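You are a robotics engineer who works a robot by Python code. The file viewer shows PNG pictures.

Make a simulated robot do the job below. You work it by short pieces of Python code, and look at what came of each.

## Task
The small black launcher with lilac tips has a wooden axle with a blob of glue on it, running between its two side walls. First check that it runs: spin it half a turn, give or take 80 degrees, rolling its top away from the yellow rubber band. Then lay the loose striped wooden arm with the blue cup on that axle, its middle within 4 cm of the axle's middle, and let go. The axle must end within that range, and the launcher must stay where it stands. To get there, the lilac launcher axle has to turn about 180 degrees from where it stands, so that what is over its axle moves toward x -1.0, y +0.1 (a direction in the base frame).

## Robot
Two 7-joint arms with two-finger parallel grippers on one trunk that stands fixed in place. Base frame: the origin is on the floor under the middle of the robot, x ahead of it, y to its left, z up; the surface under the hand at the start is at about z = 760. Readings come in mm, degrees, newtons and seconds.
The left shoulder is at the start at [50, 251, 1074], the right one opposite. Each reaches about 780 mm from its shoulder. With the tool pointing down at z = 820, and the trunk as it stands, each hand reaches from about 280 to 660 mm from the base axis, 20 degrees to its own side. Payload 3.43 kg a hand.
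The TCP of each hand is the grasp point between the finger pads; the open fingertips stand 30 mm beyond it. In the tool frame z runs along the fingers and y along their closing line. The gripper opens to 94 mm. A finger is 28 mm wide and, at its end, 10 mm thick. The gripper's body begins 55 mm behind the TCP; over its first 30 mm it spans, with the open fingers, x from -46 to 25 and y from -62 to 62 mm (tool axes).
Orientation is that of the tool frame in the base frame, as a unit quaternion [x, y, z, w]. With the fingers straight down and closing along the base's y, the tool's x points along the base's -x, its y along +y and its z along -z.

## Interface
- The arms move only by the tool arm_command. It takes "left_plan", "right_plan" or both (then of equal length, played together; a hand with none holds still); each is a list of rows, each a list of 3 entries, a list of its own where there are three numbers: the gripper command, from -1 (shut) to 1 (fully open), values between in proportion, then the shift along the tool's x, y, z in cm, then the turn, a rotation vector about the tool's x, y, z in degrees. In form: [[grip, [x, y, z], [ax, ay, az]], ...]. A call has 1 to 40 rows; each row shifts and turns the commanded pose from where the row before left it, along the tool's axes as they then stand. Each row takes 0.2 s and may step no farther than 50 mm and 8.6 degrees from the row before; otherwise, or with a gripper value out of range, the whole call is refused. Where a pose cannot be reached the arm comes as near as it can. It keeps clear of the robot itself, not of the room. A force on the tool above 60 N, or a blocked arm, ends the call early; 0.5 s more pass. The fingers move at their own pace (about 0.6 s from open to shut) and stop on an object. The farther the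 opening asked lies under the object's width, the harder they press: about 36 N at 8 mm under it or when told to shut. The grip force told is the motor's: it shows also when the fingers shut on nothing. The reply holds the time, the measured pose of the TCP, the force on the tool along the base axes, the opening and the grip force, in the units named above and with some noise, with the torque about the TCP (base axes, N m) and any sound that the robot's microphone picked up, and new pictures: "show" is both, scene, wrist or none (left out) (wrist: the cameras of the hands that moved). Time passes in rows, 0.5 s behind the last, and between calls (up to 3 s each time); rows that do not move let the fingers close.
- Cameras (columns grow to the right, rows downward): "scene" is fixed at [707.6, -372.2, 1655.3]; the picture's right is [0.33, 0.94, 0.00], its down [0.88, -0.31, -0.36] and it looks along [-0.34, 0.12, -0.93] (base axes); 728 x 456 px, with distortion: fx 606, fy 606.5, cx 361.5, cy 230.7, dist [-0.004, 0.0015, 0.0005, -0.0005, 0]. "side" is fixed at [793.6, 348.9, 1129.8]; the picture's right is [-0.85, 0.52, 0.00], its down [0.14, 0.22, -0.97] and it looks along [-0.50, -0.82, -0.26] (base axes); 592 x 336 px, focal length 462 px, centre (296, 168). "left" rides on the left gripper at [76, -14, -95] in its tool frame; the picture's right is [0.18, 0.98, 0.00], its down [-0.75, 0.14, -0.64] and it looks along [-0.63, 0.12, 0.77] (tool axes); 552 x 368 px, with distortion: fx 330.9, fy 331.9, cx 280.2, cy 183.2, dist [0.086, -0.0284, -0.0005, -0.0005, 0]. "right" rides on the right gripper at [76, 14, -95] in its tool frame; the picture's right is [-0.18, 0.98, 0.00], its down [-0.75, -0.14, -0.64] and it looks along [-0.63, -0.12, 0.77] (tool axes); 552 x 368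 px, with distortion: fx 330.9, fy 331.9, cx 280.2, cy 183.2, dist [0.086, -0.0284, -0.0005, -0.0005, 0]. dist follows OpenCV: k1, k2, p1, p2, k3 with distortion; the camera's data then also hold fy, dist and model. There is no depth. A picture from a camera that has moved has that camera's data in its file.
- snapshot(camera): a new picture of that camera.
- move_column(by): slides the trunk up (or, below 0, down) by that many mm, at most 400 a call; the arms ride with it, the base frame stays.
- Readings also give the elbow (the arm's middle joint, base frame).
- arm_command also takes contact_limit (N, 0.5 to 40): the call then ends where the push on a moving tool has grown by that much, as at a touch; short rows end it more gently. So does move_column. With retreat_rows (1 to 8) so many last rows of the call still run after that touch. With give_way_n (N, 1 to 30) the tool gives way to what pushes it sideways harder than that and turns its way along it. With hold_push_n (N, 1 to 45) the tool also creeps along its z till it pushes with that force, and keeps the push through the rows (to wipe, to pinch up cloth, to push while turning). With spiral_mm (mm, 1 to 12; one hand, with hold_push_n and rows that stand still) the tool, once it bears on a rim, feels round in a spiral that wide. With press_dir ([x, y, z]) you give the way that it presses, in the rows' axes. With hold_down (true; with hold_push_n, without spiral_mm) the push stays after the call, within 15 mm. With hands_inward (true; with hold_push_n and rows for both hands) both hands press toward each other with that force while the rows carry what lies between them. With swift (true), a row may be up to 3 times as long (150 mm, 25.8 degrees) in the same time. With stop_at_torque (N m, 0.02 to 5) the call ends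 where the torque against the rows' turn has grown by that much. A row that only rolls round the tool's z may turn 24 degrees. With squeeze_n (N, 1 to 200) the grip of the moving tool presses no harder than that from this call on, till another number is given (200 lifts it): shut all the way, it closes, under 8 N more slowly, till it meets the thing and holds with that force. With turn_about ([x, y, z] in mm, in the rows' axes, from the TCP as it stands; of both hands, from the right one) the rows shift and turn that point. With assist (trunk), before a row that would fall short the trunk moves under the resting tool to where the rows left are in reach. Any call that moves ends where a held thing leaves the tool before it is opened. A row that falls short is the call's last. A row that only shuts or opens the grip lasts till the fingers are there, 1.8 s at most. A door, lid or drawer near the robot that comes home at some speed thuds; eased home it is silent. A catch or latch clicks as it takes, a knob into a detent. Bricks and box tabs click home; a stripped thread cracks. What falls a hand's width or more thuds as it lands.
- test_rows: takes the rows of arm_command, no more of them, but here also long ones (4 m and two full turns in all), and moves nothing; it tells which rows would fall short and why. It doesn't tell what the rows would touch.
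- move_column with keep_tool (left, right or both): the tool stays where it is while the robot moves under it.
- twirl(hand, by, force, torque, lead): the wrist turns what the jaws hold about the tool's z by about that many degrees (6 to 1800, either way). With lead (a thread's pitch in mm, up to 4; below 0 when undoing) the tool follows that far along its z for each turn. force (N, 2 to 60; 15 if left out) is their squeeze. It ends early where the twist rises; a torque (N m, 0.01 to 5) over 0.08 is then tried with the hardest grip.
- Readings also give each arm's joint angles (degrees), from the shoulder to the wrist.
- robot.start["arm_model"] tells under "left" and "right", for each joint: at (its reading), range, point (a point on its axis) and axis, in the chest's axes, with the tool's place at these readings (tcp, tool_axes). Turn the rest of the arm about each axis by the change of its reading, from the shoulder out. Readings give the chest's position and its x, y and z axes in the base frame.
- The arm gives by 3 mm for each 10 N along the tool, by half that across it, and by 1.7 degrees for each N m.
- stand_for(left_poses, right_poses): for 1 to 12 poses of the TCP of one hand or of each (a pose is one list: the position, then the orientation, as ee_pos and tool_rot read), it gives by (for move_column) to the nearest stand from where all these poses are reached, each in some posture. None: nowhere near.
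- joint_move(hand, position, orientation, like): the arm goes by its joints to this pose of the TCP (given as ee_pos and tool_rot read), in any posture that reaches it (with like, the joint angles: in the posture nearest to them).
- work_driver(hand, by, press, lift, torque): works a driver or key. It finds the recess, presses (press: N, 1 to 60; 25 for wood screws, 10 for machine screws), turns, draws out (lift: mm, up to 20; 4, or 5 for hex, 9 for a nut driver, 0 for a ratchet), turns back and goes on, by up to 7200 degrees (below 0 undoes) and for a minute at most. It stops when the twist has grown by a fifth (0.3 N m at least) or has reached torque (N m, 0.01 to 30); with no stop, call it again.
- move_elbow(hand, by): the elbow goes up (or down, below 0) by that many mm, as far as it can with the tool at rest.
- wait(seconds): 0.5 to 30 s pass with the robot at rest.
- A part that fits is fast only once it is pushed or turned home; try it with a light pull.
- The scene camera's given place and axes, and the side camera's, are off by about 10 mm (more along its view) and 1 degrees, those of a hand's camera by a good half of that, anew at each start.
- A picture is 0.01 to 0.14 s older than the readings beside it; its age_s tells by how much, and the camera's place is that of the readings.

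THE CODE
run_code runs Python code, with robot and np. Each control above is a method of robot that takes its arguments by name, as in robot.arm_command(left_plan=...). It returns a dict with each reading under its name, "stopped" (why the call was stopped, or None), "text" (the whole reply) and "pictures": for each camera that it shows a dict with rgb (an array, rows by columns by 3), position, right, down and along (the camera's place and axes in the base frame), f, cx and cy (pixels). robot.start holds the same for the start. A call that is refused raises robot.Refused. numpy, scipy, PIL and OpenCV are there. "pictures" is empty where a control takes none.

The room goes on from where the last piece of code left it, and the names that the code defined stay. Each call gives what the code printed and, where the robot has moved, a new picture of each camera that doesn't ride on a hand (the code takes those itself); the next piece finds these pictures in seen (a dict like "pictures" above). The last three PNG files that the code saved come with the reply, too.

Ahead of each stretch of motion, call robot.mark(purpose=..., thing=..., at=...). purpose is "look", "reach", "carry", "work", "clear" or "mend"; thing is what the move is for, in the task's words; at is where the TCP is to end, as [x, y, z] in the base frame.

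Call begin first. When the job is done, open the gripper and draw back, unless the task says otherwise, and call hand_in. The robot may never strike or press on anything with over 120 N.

Request:
begin()

```text
The code runs in /workdir/runs/start0.
t: 0.0
left_ee_pos: [403.7, -22.3, 1084.2]
left_tool_rot: [0.0, 1.0, 0.0, 0.0]
left_contact_force: [-0.3, -0.3, -0.4]
left_moment: [-0.02, -0.01, 0.03]
left_gripper_width: 94.0
left_gripper_force: 0.0
left_joint angles: [108.7, 1.4, -74.7, 74.9, -75.1, 109.4, -101.4]
left_elbow: [330.7, 241.0, 1172.6]
right_ee_pos: [373.8, -436.8, 1007.9]
right_tool_rot: [0.0, 1.0, 0.0, 0.0]
right_contact_force: [0.4, 0.6, 0.2]
right_moment: [0.03, 0.01, 0.02]
right_gripper_width: 93.8
right_gripper_force: 0.0
right_joint angles: [82.7, 76.9, -57.4, 103.4, -85.5, 115.2, -153.0]
right_elbow: [132.0, -537.4, 1071.9]
trunk travel left (down, up): [-290.0, 142.0]
chest position: [0.4, 0.4, 1074.5]
chest axes: [[1.0, 0.0, 0.0], [0.0, 1.0, 0.0], [0.0, 0.0, 1.0]]
at 0 s; pictures: scene, side
```

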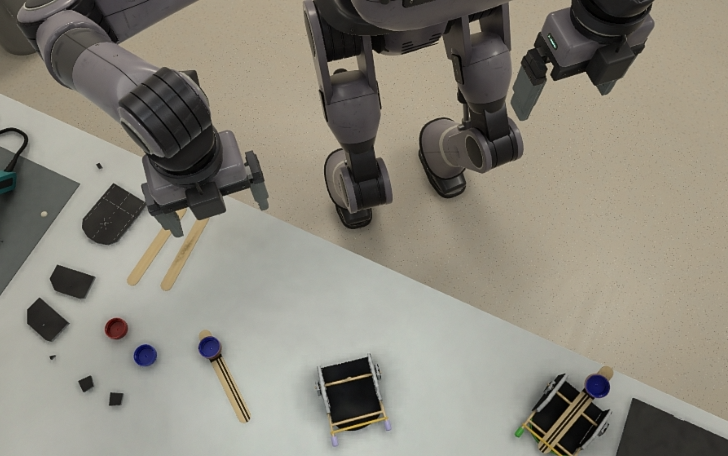

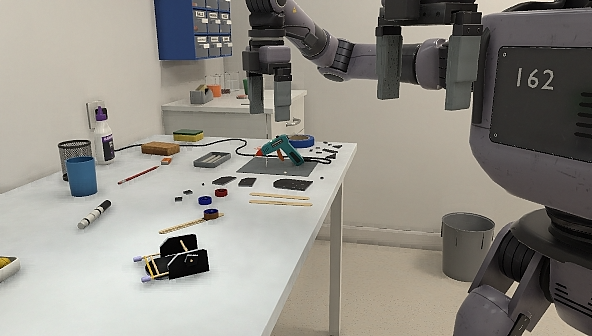

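```python
from PIL import Image
import cv2, json
print(robot.start.keys())
print(json.dumps(robot.start['arm_model'], default=lambda x: np.array(x).tolist()))
S={}
for c in ['scene','side','left','right']:
    r=robot.snapshot(camera=c)
    p=r['pictures'][c]; S[c]=p
    print(c,{k:(v if k!='rgb' else v.shape) for k,v in p.items()})
def crop(p,box,s,name):
    im=Image.fromarray(np.asarray(p['rgb'],dtype=np.uint8)).crop(box)
    im=im.resize((int(im.width*s),int(im.height*s)),Image.BICUBIC); im.save(name)
crop(S['scene'],(180,310,420,456),5,'a.png')
crop(S['side'],(110,180,260,300),7,'b.png')
Image.fromarray(np.vstack([S['left']['rgb'],S['right']['rgb']])).resize((828,1104),Image.BICUBIC).save('c.png')
```

```text
dict_keys(['stopped', 'text', 't', 'left_ee_pos', 'left_tool_rot', 'left_contact_force', 'left_moment', 'left_gripper_width', 'left_gripper_force', 'left_joint angles', 'left_elbow', 'right_ee_pos', 'right_tool_rot', 'right_contact_force', 'right_moment', 'right_gripper_width', 'right_gripper_force', 'right_joint angles', 'right_elbow', 'trunk travel left (down, up)', 'chest position', 'chest axes', 'pictures', 'arm_model'])
{"left": {"at": [108.71, 1.43, -74.73, 74.93, -75.11, 109.37, -101.41], "range": [[-66.0, 170.0], [-23.0, 147.0], [-147.0, 147.0], [2.0, 144.0], [-164.0, 164.0], [-115.0, 115.0], [-172.0, 172.0]], "point": [[50.0, 186.7, 0.0], [50.0, 251.1, 0.0], [134.5, 253.4, 28.6], [330.6, 239.3, 100.6], [366.4, 159.6, 136.0], [402.9, -21.5, 200.9], [402.9, -21.6, 145.9]], "axis": [[0.0, -1.0, 0.0], [-0.3207, 0.0, 0.9472], [-0.9469, -0.0249, -0.3206], [0.3156, -0.2633, -0.9116], [-0.1867, 0.9247, -0.3317], [0.9802, 0.198, 0.0002], [-0.0002, 0.0001, 1.0]], "slides": [false, false, false, false, false, false, false], "tcp": [403.0, -21.6, 10.9], "tool_axes":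 [[-1.0, -0.0002, -0.0002], [-0.0002, 1.0, -0.0001], [0.0002, -0.0001, -1.0]]}, "right": {"at": [82.73, 76.91, -57.4, 103.39, -85.46, 115.16, -152.99], "range": [[-66.0, 170.0], [-23.0, 147.0], [-147.0, 147.0], [2.0, 144.0], [-164.0, 164.0], [-115.0, 115.0], [-172.0, 172.0]], "point": [[50.0, -186.7, 0.0], [50.0, -251.1, 0.0], [70.1, -338.1, -2.6], [134.5, -537.2, 0.1], [217.3, -517.4, 40.7], [375.2, -436.8, 124.0], [375.2, -436.8, 69.0]], "axis": [[0.0, -1.0, 0.0], [-0.1266, 0.0, -0.992], [0.2247, -0.974, -0.0287], [-0.4139, -0.1221, 0.9021], [0.8062, 0.4112, 0.4255], [-0.4543, 0.8908, -0.0001], [0.0003, 0.0001, -1.0]], "slides": [false, false, false, false, false, false, false], "tcp": [375.2, -436.8, -66.0], "tool_axes": [[-1.0, -0.0003, -0.0003], [-0.0003, 1.0, 0.0001], [0.0003, 0.0001, -1.0]]}}
scene {'position': array([ 707.6, -372.2, 1655.3]), 'right': array([0.3269, 0.945 , 0.    ]), 'down': array([ 0.883 , -0.3055, -0.3563]), 'along': array([-0.3367,  0.1165, -0.9344]), 'f': 606.0, 'cx': 361.5, 'cy': 230.7, 'fy': 606.5, 'dist': array([-0.004 ,  0.0015,  0.0005, -0.0005,  0.    ]), 'model': 'radial', 'age_s': 0.1, 'rgb': (456, 728, 3)}
side {'position': array([ 793.6,  348.9, 1129.8]), 'right': array([-0.8536,  0.521 ,  0.    ]), 'down': array([ 0.1363,  0.2234, -0.9652]), 'along': array([-0.5028, -0.8238, -0.2617]), 'f': 461.6, 'cx': 296.0, 'cy': 168.0, 'age_s': 0.1, 'rgb': (336, 592, 3)}
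left {'position': array([ 326.4,  -35.7, 1180.5]), 'right': array([-1.837e-01,  9.830e-01, -6.000e-04]), 'down': array([0.7539, 0.1412, 0.6416]), 'along': array([ 0.6307,  0.1174, -0.7671]), 'f': 330.9, 'cx': 280.2, 'cy': 183.2, 'fy': 331.9, 'dist': array([ 0.086 , -0.0284, -0.0005, -0.0005,  0.    ]), 'model': 'radial', 'age_s': 0.103, 'rgb': (368, 552, 3)}
right {'position': array([ 298.3, -421.9, 1104.9]), 'right': array([ 1.828e-01,  9.832e-01, -3.000e-04]), 'down': array([ 0.7532, -0.1399,  0.6427]), 'along': array([ 0.6319, -0.1176, -0.7661]), 'f': 330.9, 'cx': 280.2, 'cy': 183.2, 'fy': 331.9, 'dist': array([ 0.086 , -0.0284, -0.0005, -0.0005,  0.    ]), 'model': 'radial', 'age_s': 0.104, 'rgb': (368, 552, 3)}
at 0 s; pictures: a.png, b.png, c.png
```

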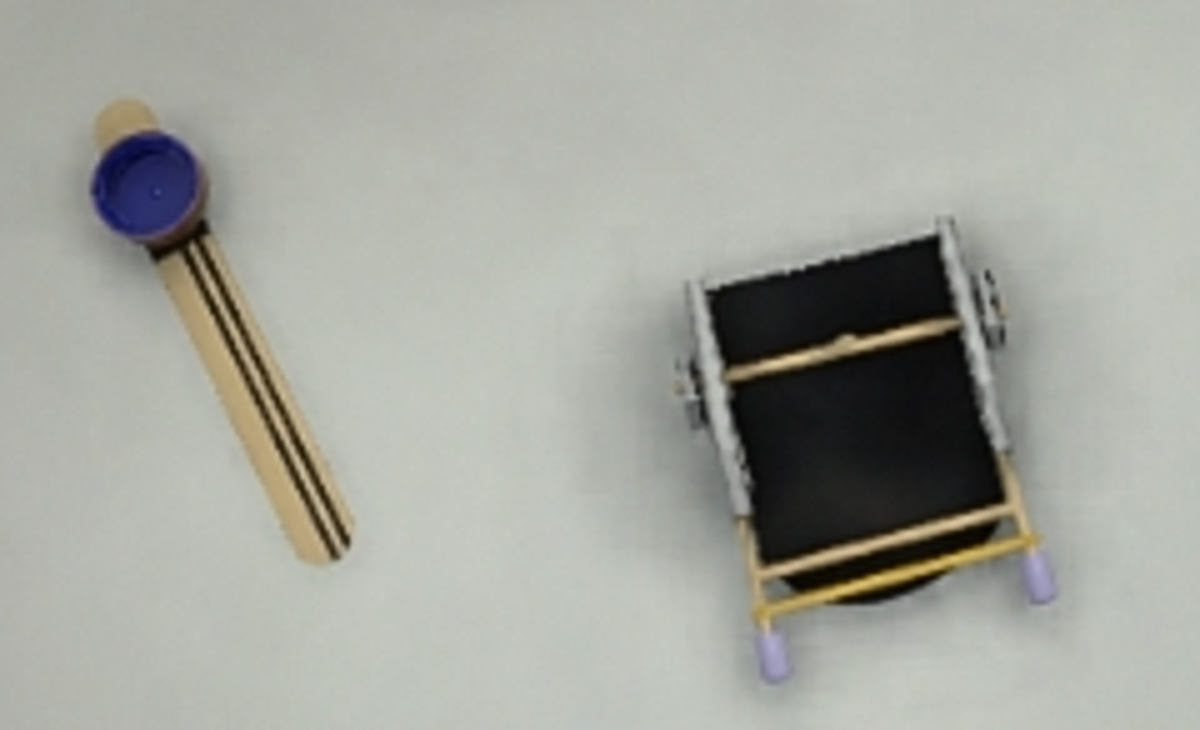

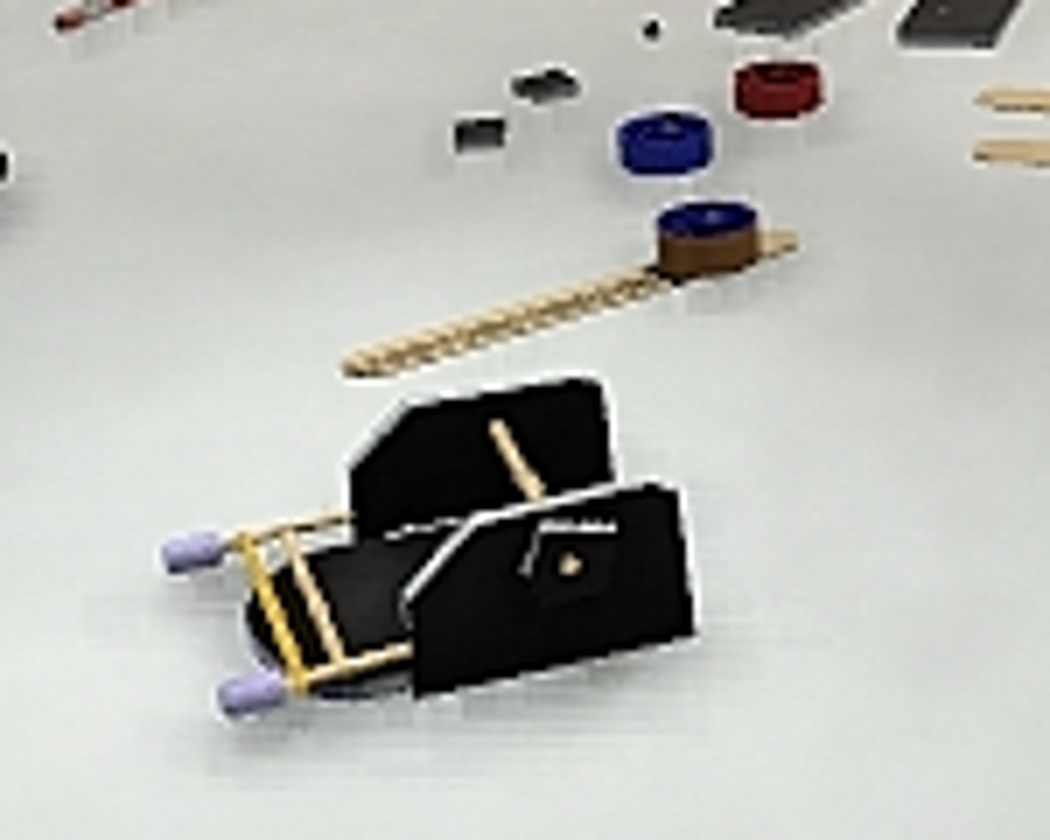

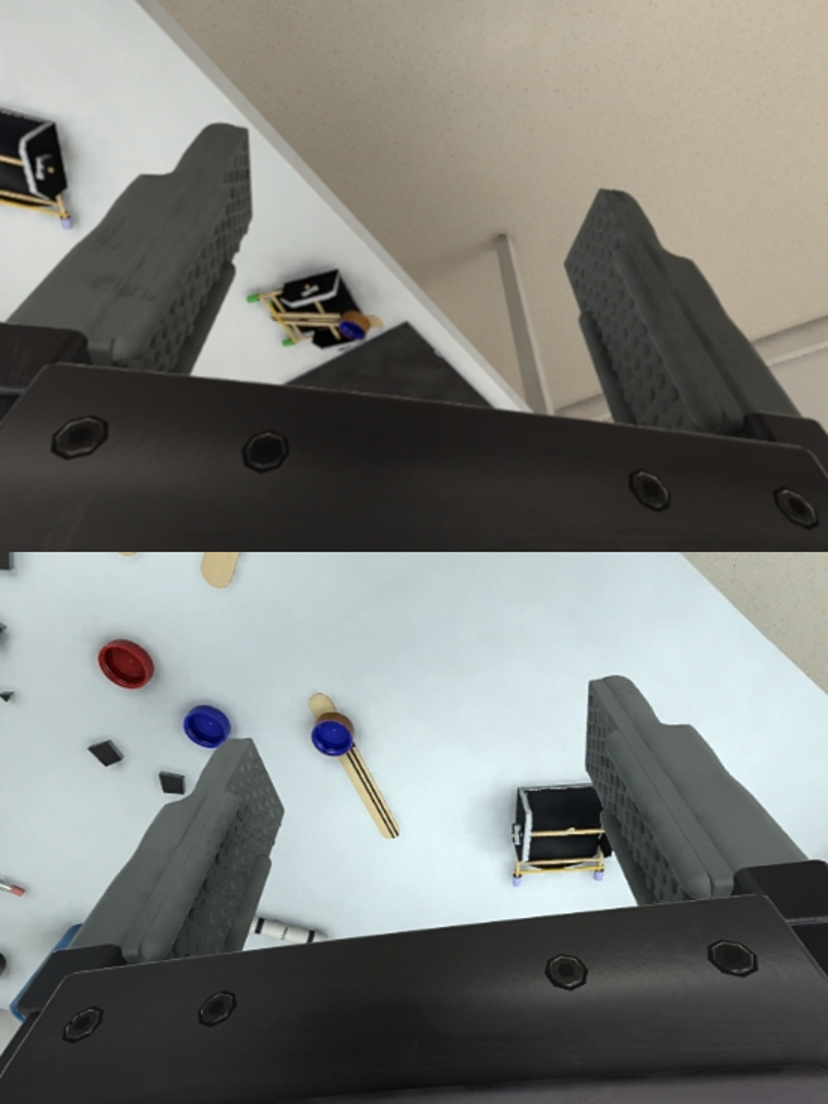

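```python
def avg(cam,n=8):
    ps=[robot.snapshot(camera=cam)['pictures'][cam] for i in range(n)]
    p=dict(ps[-1]); p['rgb']=np.mean([q['rgb'].astype(float) for q in ps],0).round().astype(np.uint8)
    for k in ['position','right','down','along']: p[k]=np.mean([q[k] for q in ps],0)
    return p
for c in S: S[c]=avg(c)
crop(S['right'],(320,135,430,235),10,'a.png')
crop(S['left'],(0,55,90,165),9,'b.png')
crop(S['scene'],(500,355,630,456),9,'c.png')
```

```text
at 0 s; pictures: a.png, b.png, c.png
```

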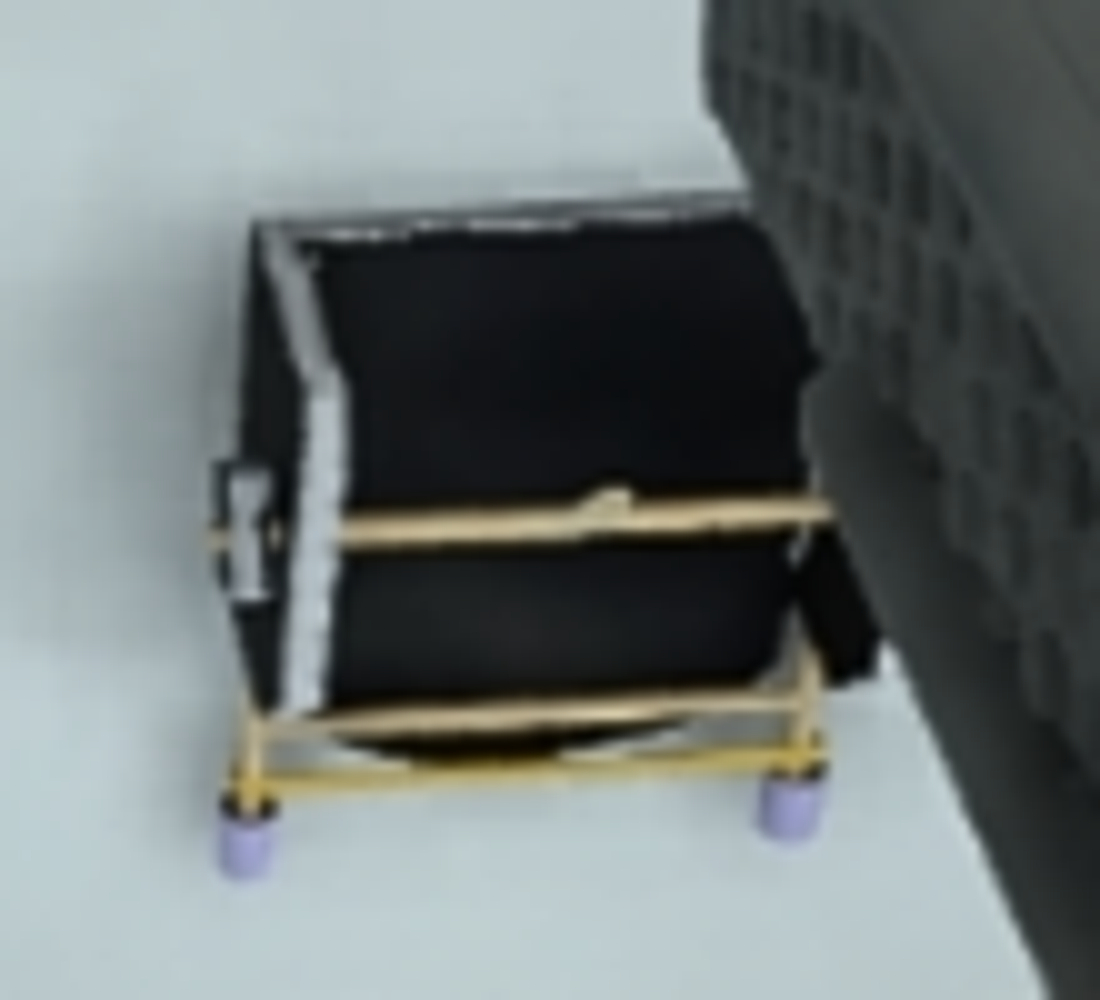

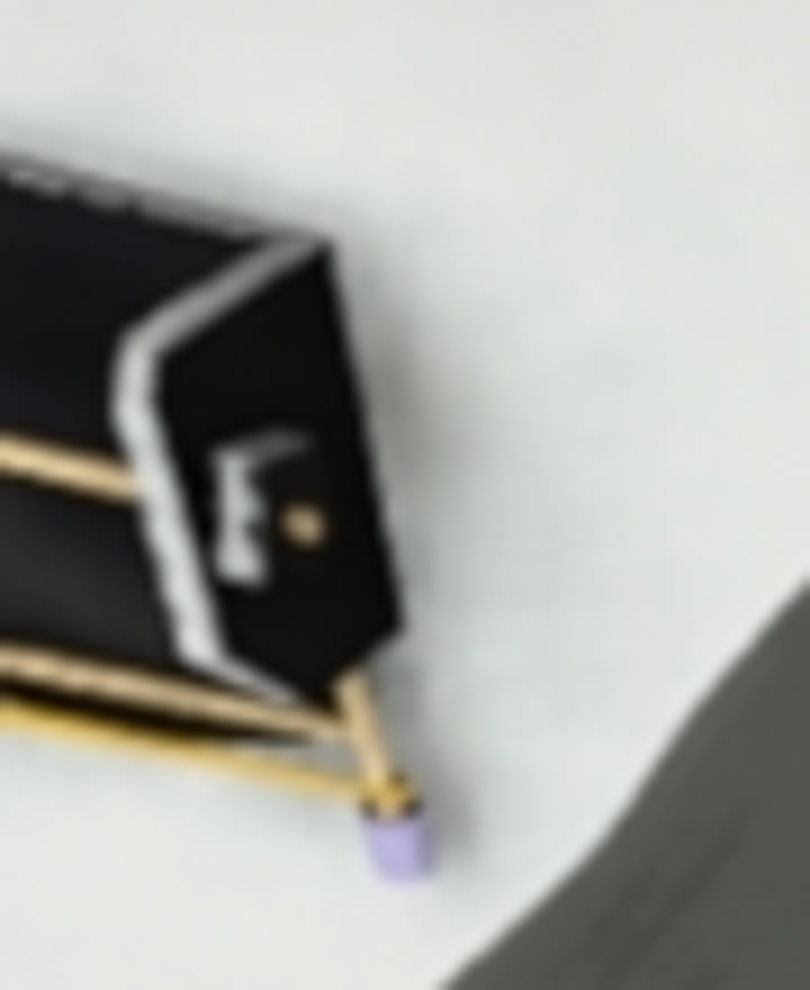

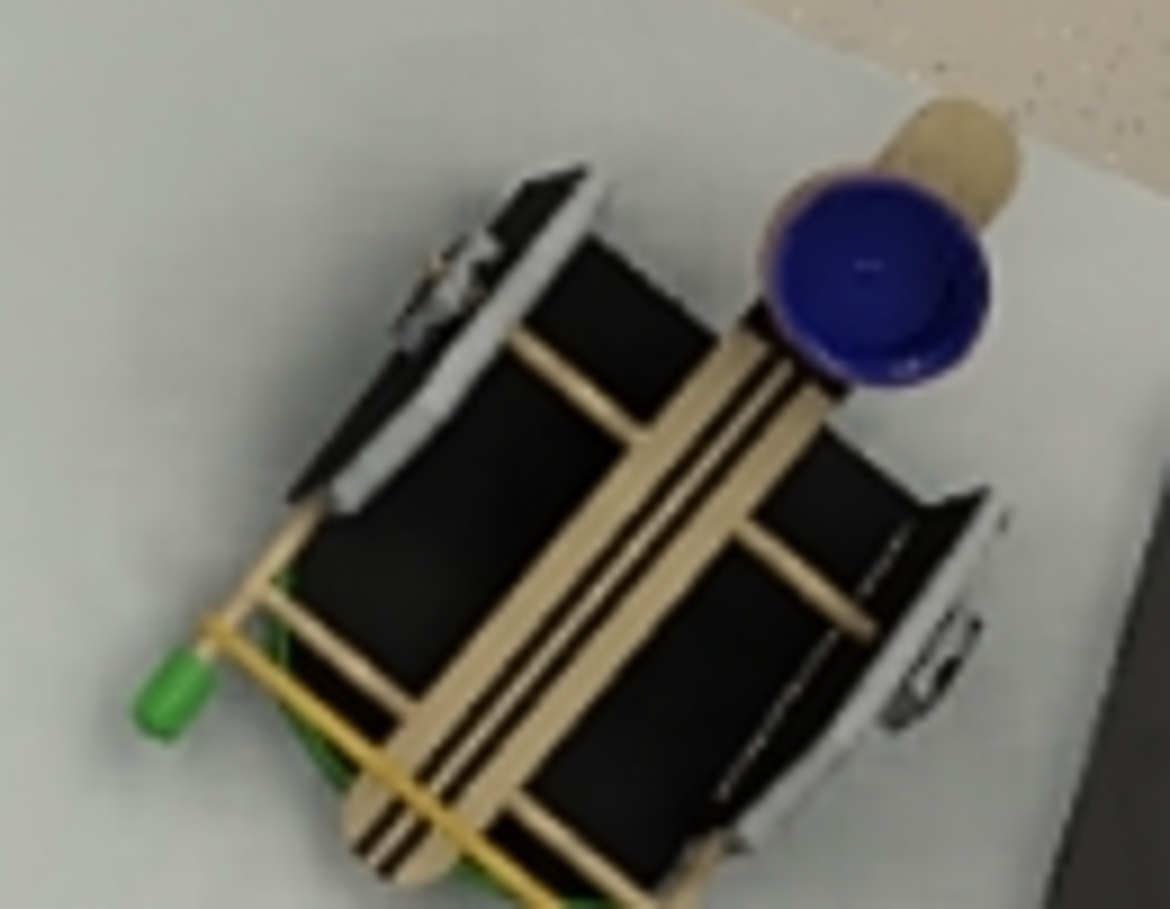

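```python
def cropg(p,box,s,name,gamma=1.0,grid=10):
    a=np.asarray(p['rgb'],float)/255
    a=(a**gamma*255).astype(np.uint8)
    im=Image.fromarray(a).crop(box)
    im=im.resize((int(im.width*s),int(im.height*s)),Image.BICUBIC)
    from PIL import ImageDraw
    d=ImageDraw.Draw(im)
    if grid:
        for x in range((box[0]//grid+1)*grid,box[2],grid):
            X=(x-box[0]+.5)*s; d.line([(X,0),(X,12)],fill=(255,0,0)); d.text((X+2,12),str(x),fill=(255,0,0))
            for y in range((box[1]//grid+1)*grid,box[3],grid):
                Y=(y-box[1]+.5)*s; d.ellipse([X-1,Y-1,X+1,Y+1],fill=(255,0,0))
        for y in range((box[1]//grid+1)*grid,box[3],grid):
            Y=(y-box[1]+.5)*s; d.line([(0,Y),(12,Y)],fill=(255,0,0)); d.text((12,Y),str(y),fill=(255,0,0))
    if name: im.save(name)
    return im
cropg(S['scene'],(305,345,400,452),10,'a.png',0.6)
cropg(S['side'],(128,225,218,290),13,'b.png',0.5)
cropg(S['left'],(0,65,65,160),11,'c.png',0.5)
```

```text
at 0 s; pictures: a.png, b.png, c.png
```

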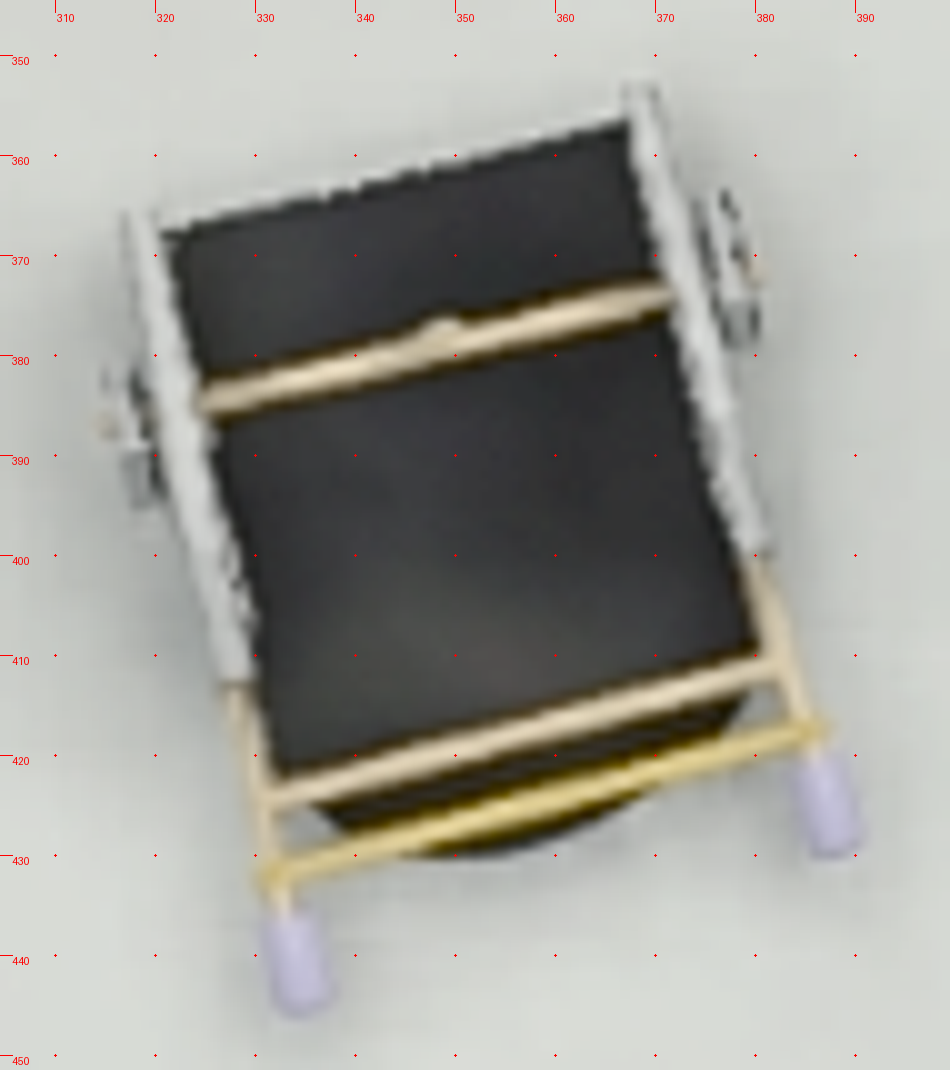

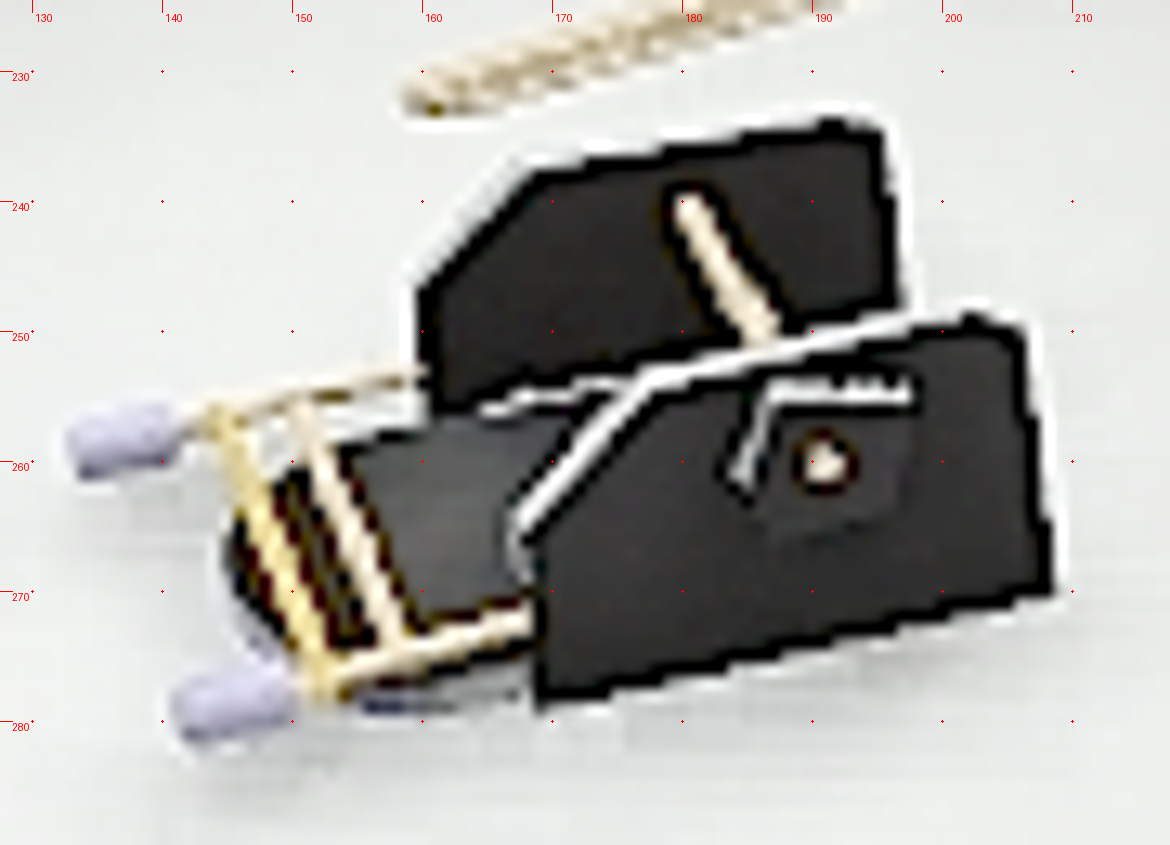

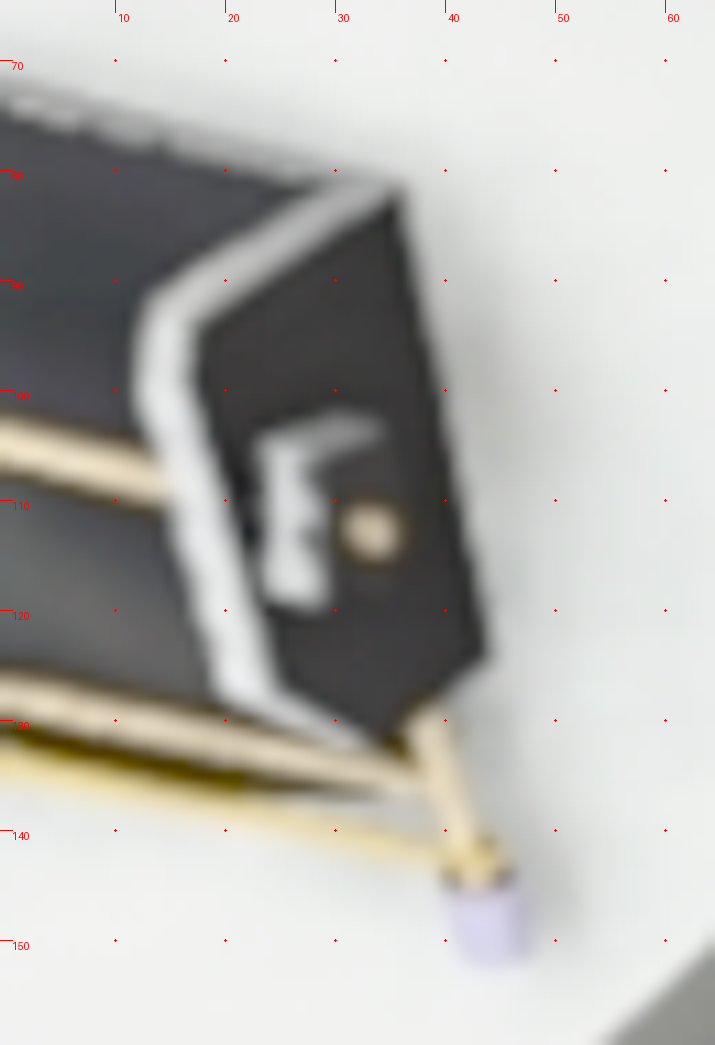

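```python
from scipy.spatial.transform import Rotation as Rot
from scipy.optimize import least_squares
np.set_printoptions(precision=2,suppress=True,linewidth=160)
def Kof(p): return np.array([[p['f'],0,p['cx']],[0,p.get('fy',p['f']),p['cy']],[0,0,1.]])
def Rof(p):
    M=np.array([p['right'],p['down'],p['along']],float); U,_,V=np.linalg.svd(M); return U@V
def ray(p,uv):
    n=cv2.undistortPoints(np.array([[uv]],float),Kof(p),np.array(p.get('dist',np.zeros(5)),float))[0,0]
    d=Rof(p).T@np.array([n[0],n[1],1]); return np.array(p['position'],float),d/np.linalg.norm(d)
def proj(p,X):
    X=np.atleast_2d(np.array(X,float)); c=(X-np.array(p['position']))@Rof(p).T
    uv,_=cv2.projectPoints(c,np.zeros(3),np.zeros(3),Kof(p),np.array(p.get('dist',np.zeros(5)),float)); return uv[:,0]
def onz(p,uv,z):
    o,d=ray(p,uv); return o+d*(z-o[2])/d[2]
def tri(obs):
    A=np.zeros((3,3));b=np.zeros(3)
    for p,uv in obs:
        o,d=ray(p,uv);M=np.eye(3)-np.outer(d,d);A+=M;b+=M@o
    X=np.linalg.solve(A,b); return X,[proj(p,X)[0]-uv for p,uv in obs]
OB={
 'axL':{'scene':(380,371.5),'side':(191,260.2),'left':(33.3,112.8)},
 'axR':{'scene':(314.5,387),'right':(340.5,188.2)},
 'tipL':{'scene':(387.1,424.8),'side':(145,278.8),'left':(43.8,148),'right':(398.6,215)},
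 'tipR':{'scene':(334,440.5),'side':(136.8,258.2),'right':(344.1,218.8)},
 'bandL':{'scene':(385.2,417.3),'side':(152.3,276.8),'left':(42.3,142.8),'right':(399.8,209.8)},
 'bandR':{'scene':(332,432.2),'side':(144.3,256.8),'right':(344.6,213.1)},
 'crossL':{'scene':(383,410.7),'side':(158.2,274.7),'left':(40,135.8),'right':(400.2,204.4)},
 'crossR':{'scene':(330.6,424.4),'side':(150.5,255.5),'right':(344.8,207.6)},
 'blob':{'scene':(348.3,377.7),'right':(380.5,184.9)},
 'wallLfb':{'side':(168.7,279),'left':(44,124)},
 'wallLrb':{'side':(208.5,270.3),'left':(36,81.5)},
}
for k,v in OB.items():
    X,e=tri([(S[c],uv) for c,uv in v.items()]); print(k,X,np.array(e).ravel())
cropg(S['scene'],(90,305,270,432),6,'a.png',0.8)
cropg(S['side'],(150,175,240,240),12,'b.png',0.8)
cropg(S['right'],(50,50,280,200),5,'c.png',0.8)
```

```text
axL [ 594.67 -306.88  792.79] [-0.86 -7.15 -3.89  3.9  -3.12  2.96]
axR [ 592.09 -399.45  776.79] [ 2.04 -0.97 -2.38  0.56]
tipL [ 663.63 -320.74  772.98] [-1.07 -7.65 -3.6   4.26 -2.05  1.93 -0.91  1.98]
tipR [ 658.91 -397.17  775.44] [-1.2  -7.91 -3.81  3.29 -1.07  3.77]
bandL [ 653.14 -319.67  773.84] [-0.98 -7.85 -3.86  4.28 -2.09  1.51 -0.86  2.32]
bandR [ 647.27 -396.    775.51] [-1.   -8.27 -4.05  3.29 -1.26  3.78]
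crossL [ 643.11 -319.9   773.71] [-1.36 -8.21 -3.27  4.73 -1.93  2.44 -1.17  2.55]
crossR [ 636.87 -394.89  775.5 ] [-1.16 -8.15 -3.83  3.4  -1.14  4.02]
blob [ 595.18 -349.58  777.7 ] [ 2.35 -1.43 -3.07  0.77]
wallLfb [ 622.46 -310.95  770.62] [ 1.2   1.22 -1.6   1.38]
wallLrb [ 559.43 -303.54  771.9 ] [ 1.19  1.1  -1.74  1.4 ]
at 0 s; pictures: a.png, b.png, c.png
```

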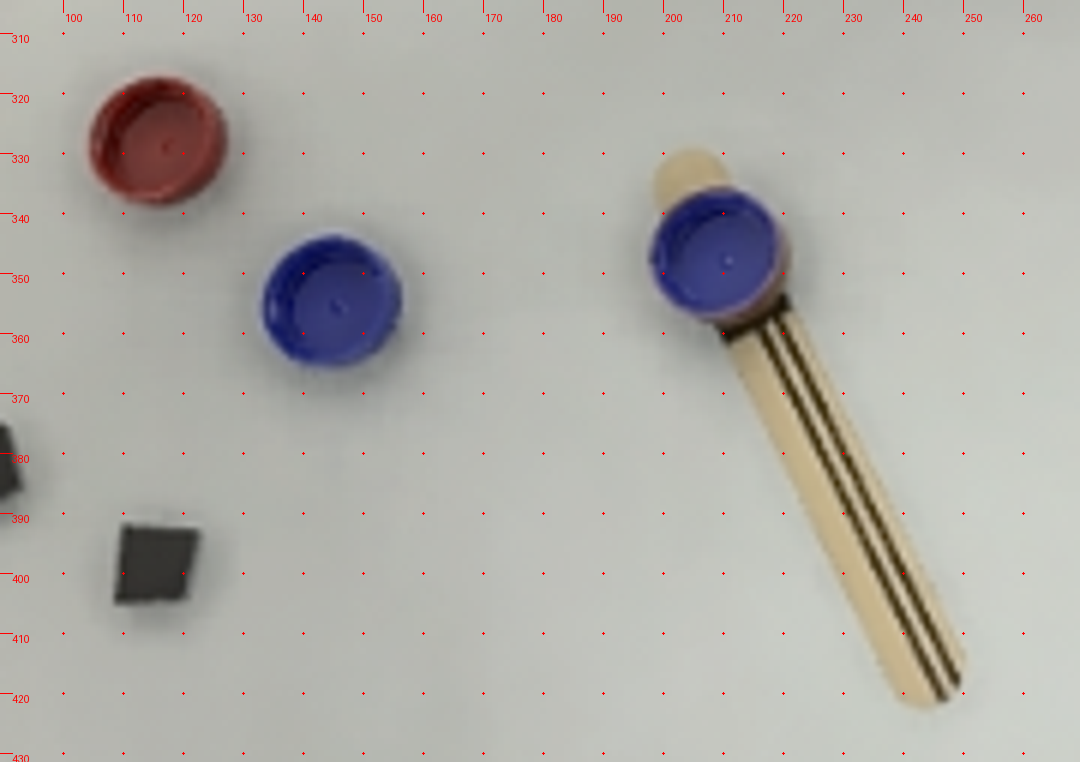

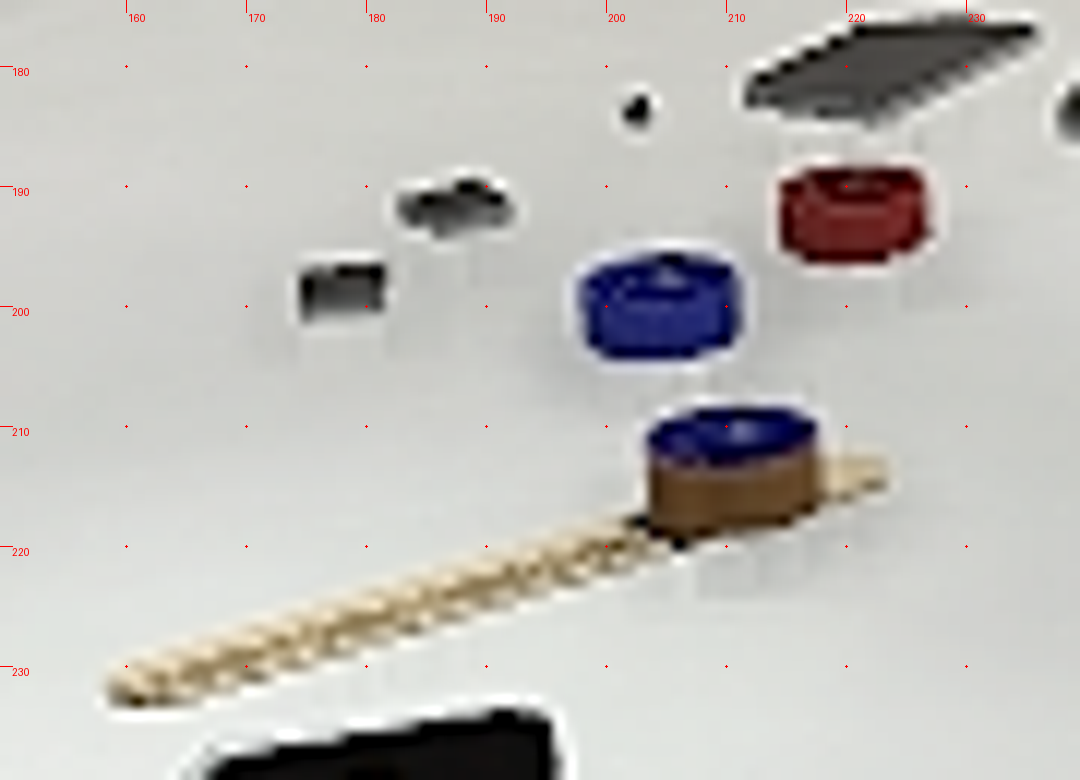

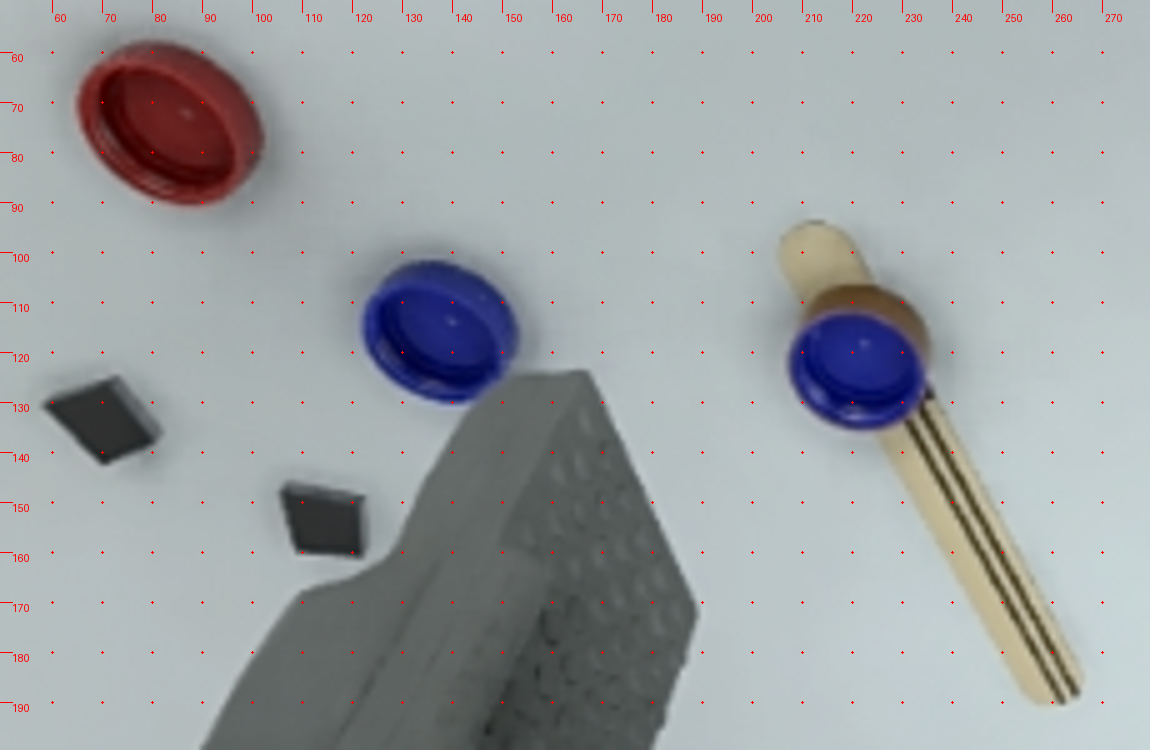

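```python
a=cropg(S['scene'],(135,140,285,245),6,None,0.7); b=cropg(S['scene'],(500,30,630,130),6,None,0.7)
im=Image.new('RGB',(900,1230)); im.paste(a,(0,0)); im.paste(b,(0,630)); im.save('a.png')
cropg(S['side'],(235,0,495,130),5,'b.png',0.7)
cropg(S['left'],(150,165,290,250),8,'c.png',0.7)
```

```text
at 0 s; pictures: a.png, b.png, c.png
```

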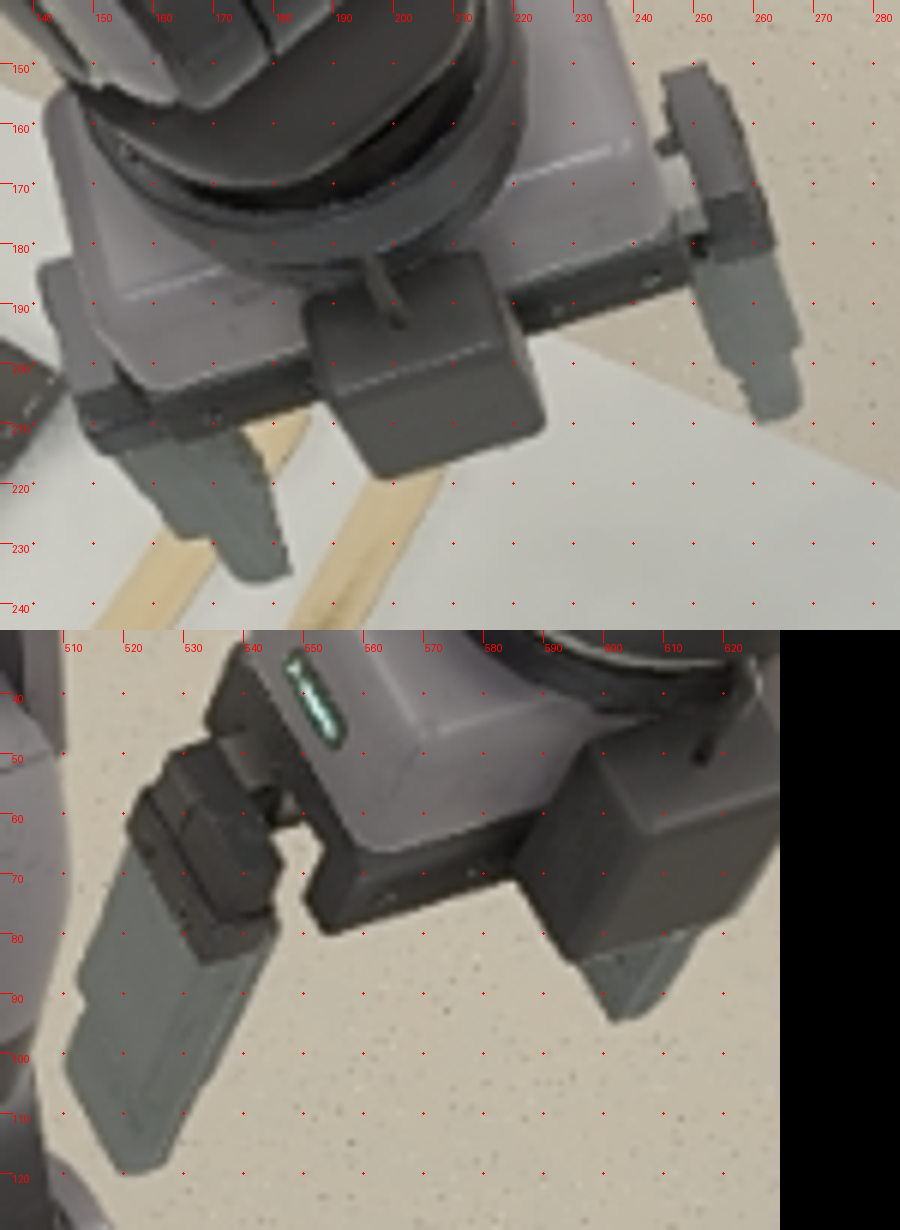

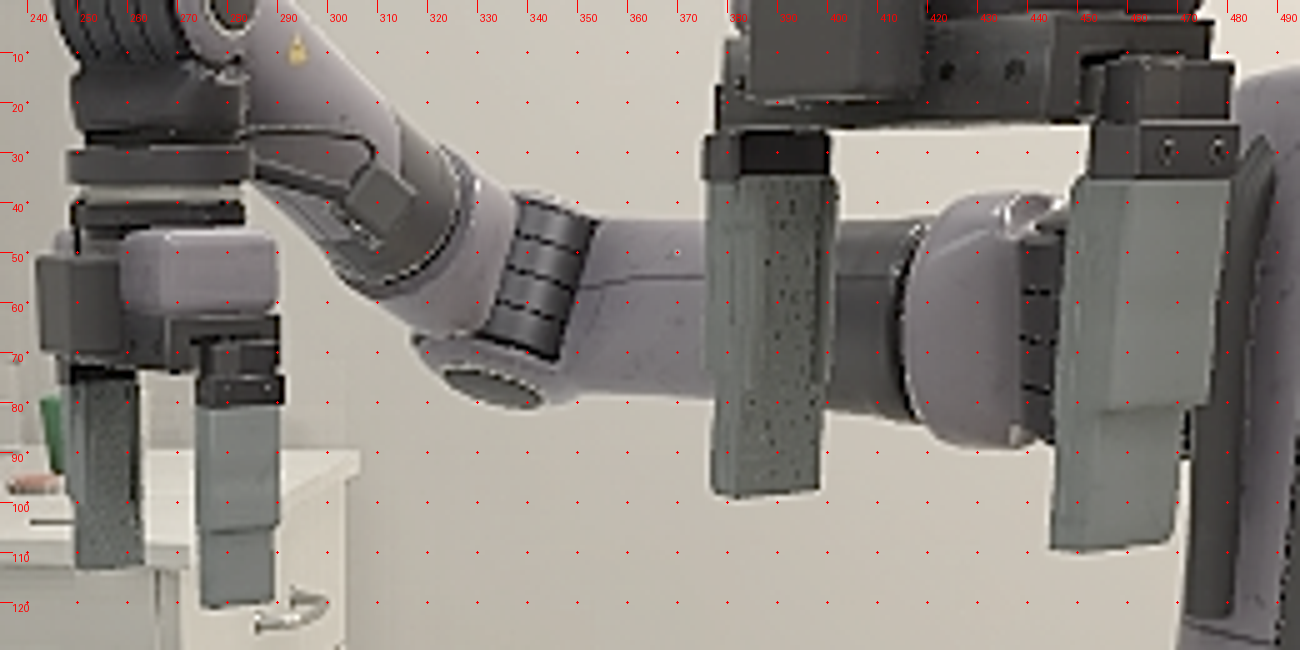

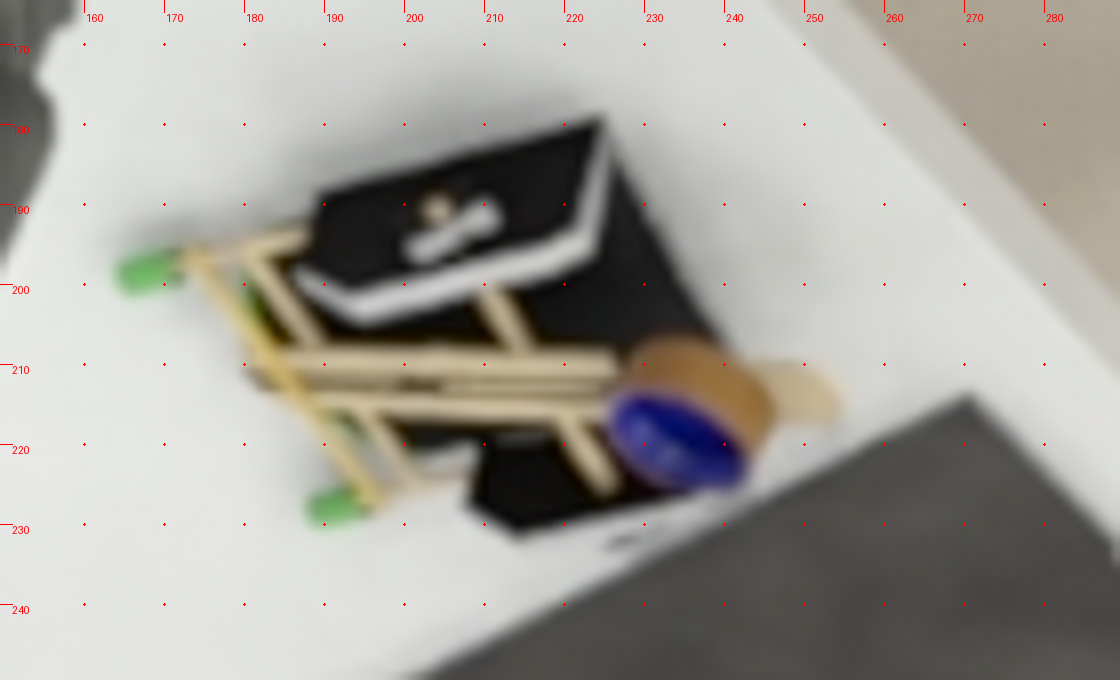

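```python
OB.update({
 'red':{'scene':(115,328),'side':(220.5,190.2),'right':(82,76.3)},
 'blue':{'scene':(144.2,354.7),'side':(204.4,197.8),'right':(136.3,118)},
 'cup':{'scene':(208.7,346.5),'side':(210.5,210.7),'right':(220.8,123.6)},
 'redc':{'scene':(117.3,328.8),'right':(86.7,72.2)},
 'bluec':{'scene':(145.8,355.6),'right':(140,113.8)},
 'cupc':{'scene':(210.8,347.8),'right':(222.4,118.2)},
 'armA':{'scene':(202,329.7),'side':(222.6,213.3),'right':(209.5,94)},
 'armB':{'scene':(246.3,421.8),'side':(159,232.4),'right':(261.5,190.3)},
 'sq1':{'scene':(115.3,398.6),'side':(178,198.4),'right':(114.8,154)},
 'sq2':{'scene':(86,383),'side':(187.3,191.3),'right':(69.5,134)},
 'gtip':{'scene':(519,431.7),'left':(167.6,198.4)},
 'gcup':{'scene':(597.5,385.5),'left':(234,219.5)},
 'gax':{'scene':(547.5,384),'left':(204.1,190.6)},
 'mat':{'scene':(632.5,398),'left':(270.7,213.5)},
})
st=robot.start
def pose(r,h): return np.array(r[h+'_ee_pos'],float),Rot.from_quat(r[h+'_tool_rot']).as_matrix()
rs=[robot.snapshot(camera='side') for i in range(6)]
print(rs[0].keys())
TL=np.array(st['left_ee_pos']);TR=np.array(st['right_ee_pos'])
if 'left_ee_pos' in rs[0]:
    TL=np.mean([r['left_ee_pos'] for r in rs],0);TR=np.mean([r['right_ee_pos'] for r in rs],0); print(TL,TR,np.std([r['right_ee_pos'] for r in rs],0))
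print(S['left']['position'],S['right']['position'])
def adj(p,c):
    q=dict(p); R=Rof(p); R2=Rot.from_rotvec(np.radians(c[3:6])).as_matrix()@R
    q['position']=np.array(p['position'])+R.T@c[:3]; q['right'],q['down'],q['along']=R2; return q
def known(w,L):
    return [('scene',TR+[w,-52,-L],(177.5,236)),('scene',TR+[w,52,-L],(264,209.3)),('scene',TL+[w,-52,-L],(522.5,119.3)),('scene',TL+[w,52,-L],(604,94.3)),
    ('side',TR+[0,-52,-L],(256.3,113.2)),('side',TR+[0,52,-L],(281.9,120.3)),('side',TL+[0,-52,-L],(387.7,97.8)),('side',TL+[0,52,-L],(456.8,108.2)),
    ('right',TR+[-w,-47,-L],(166.8,123.5)),('right',TR+[w,-47,-L],(189,171.5)),('right',TR+[-w,47,-L],(392.5,86)),('right',TR+[w,47,-L],(390,143)),
    ('left',TL+[-w,-47,-L],(165,86)),('left',TL+[w,-47,-L],(167.5,143)),('left',TL+[-w,47,-L],(400,126)),('left',TL+[w,47,-L],(376,175))]
for c,X,uv in known(14,30): print(c,proj(S[c],X)[0],uv)
```

```text
dict_keys(['stopped', 'text', 'taken', 'pictures'])
[ 326.4  -35.7 1180.5] [ 298.3 -421.9 1104.9]
scene [182.48 226.21] (177.5, 236)
scene [266.01 200.19] (264, 209.3)
scene [524.4  114.75] (522.5, 119.3)
scene [605.71  89.59] (604, 94.3)
side [257.69 120.05] (256.3, 113.2)
side [283.1  127.78] (281.9, 120.3)
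side [387.86 106.9 ] (387.7, 97.8)
side [456.53 118.36] (456.8, 108.2)
right [164.28 120.71] (166.8, 123.5)
right [188.24 171.67] (189, 171.5)
right [388.91  81.83] (392.5, 86)
right [386.91 141.42] (390, 143)
left [167.32  86.56] (165, 86)
left [169.72 145.43] (167.5, 143)
left [391.38 125.39] (400, 126)
left [368.09 175.62] (376, 175)
at 0 s; pictures: none, as the robot has not moved
```

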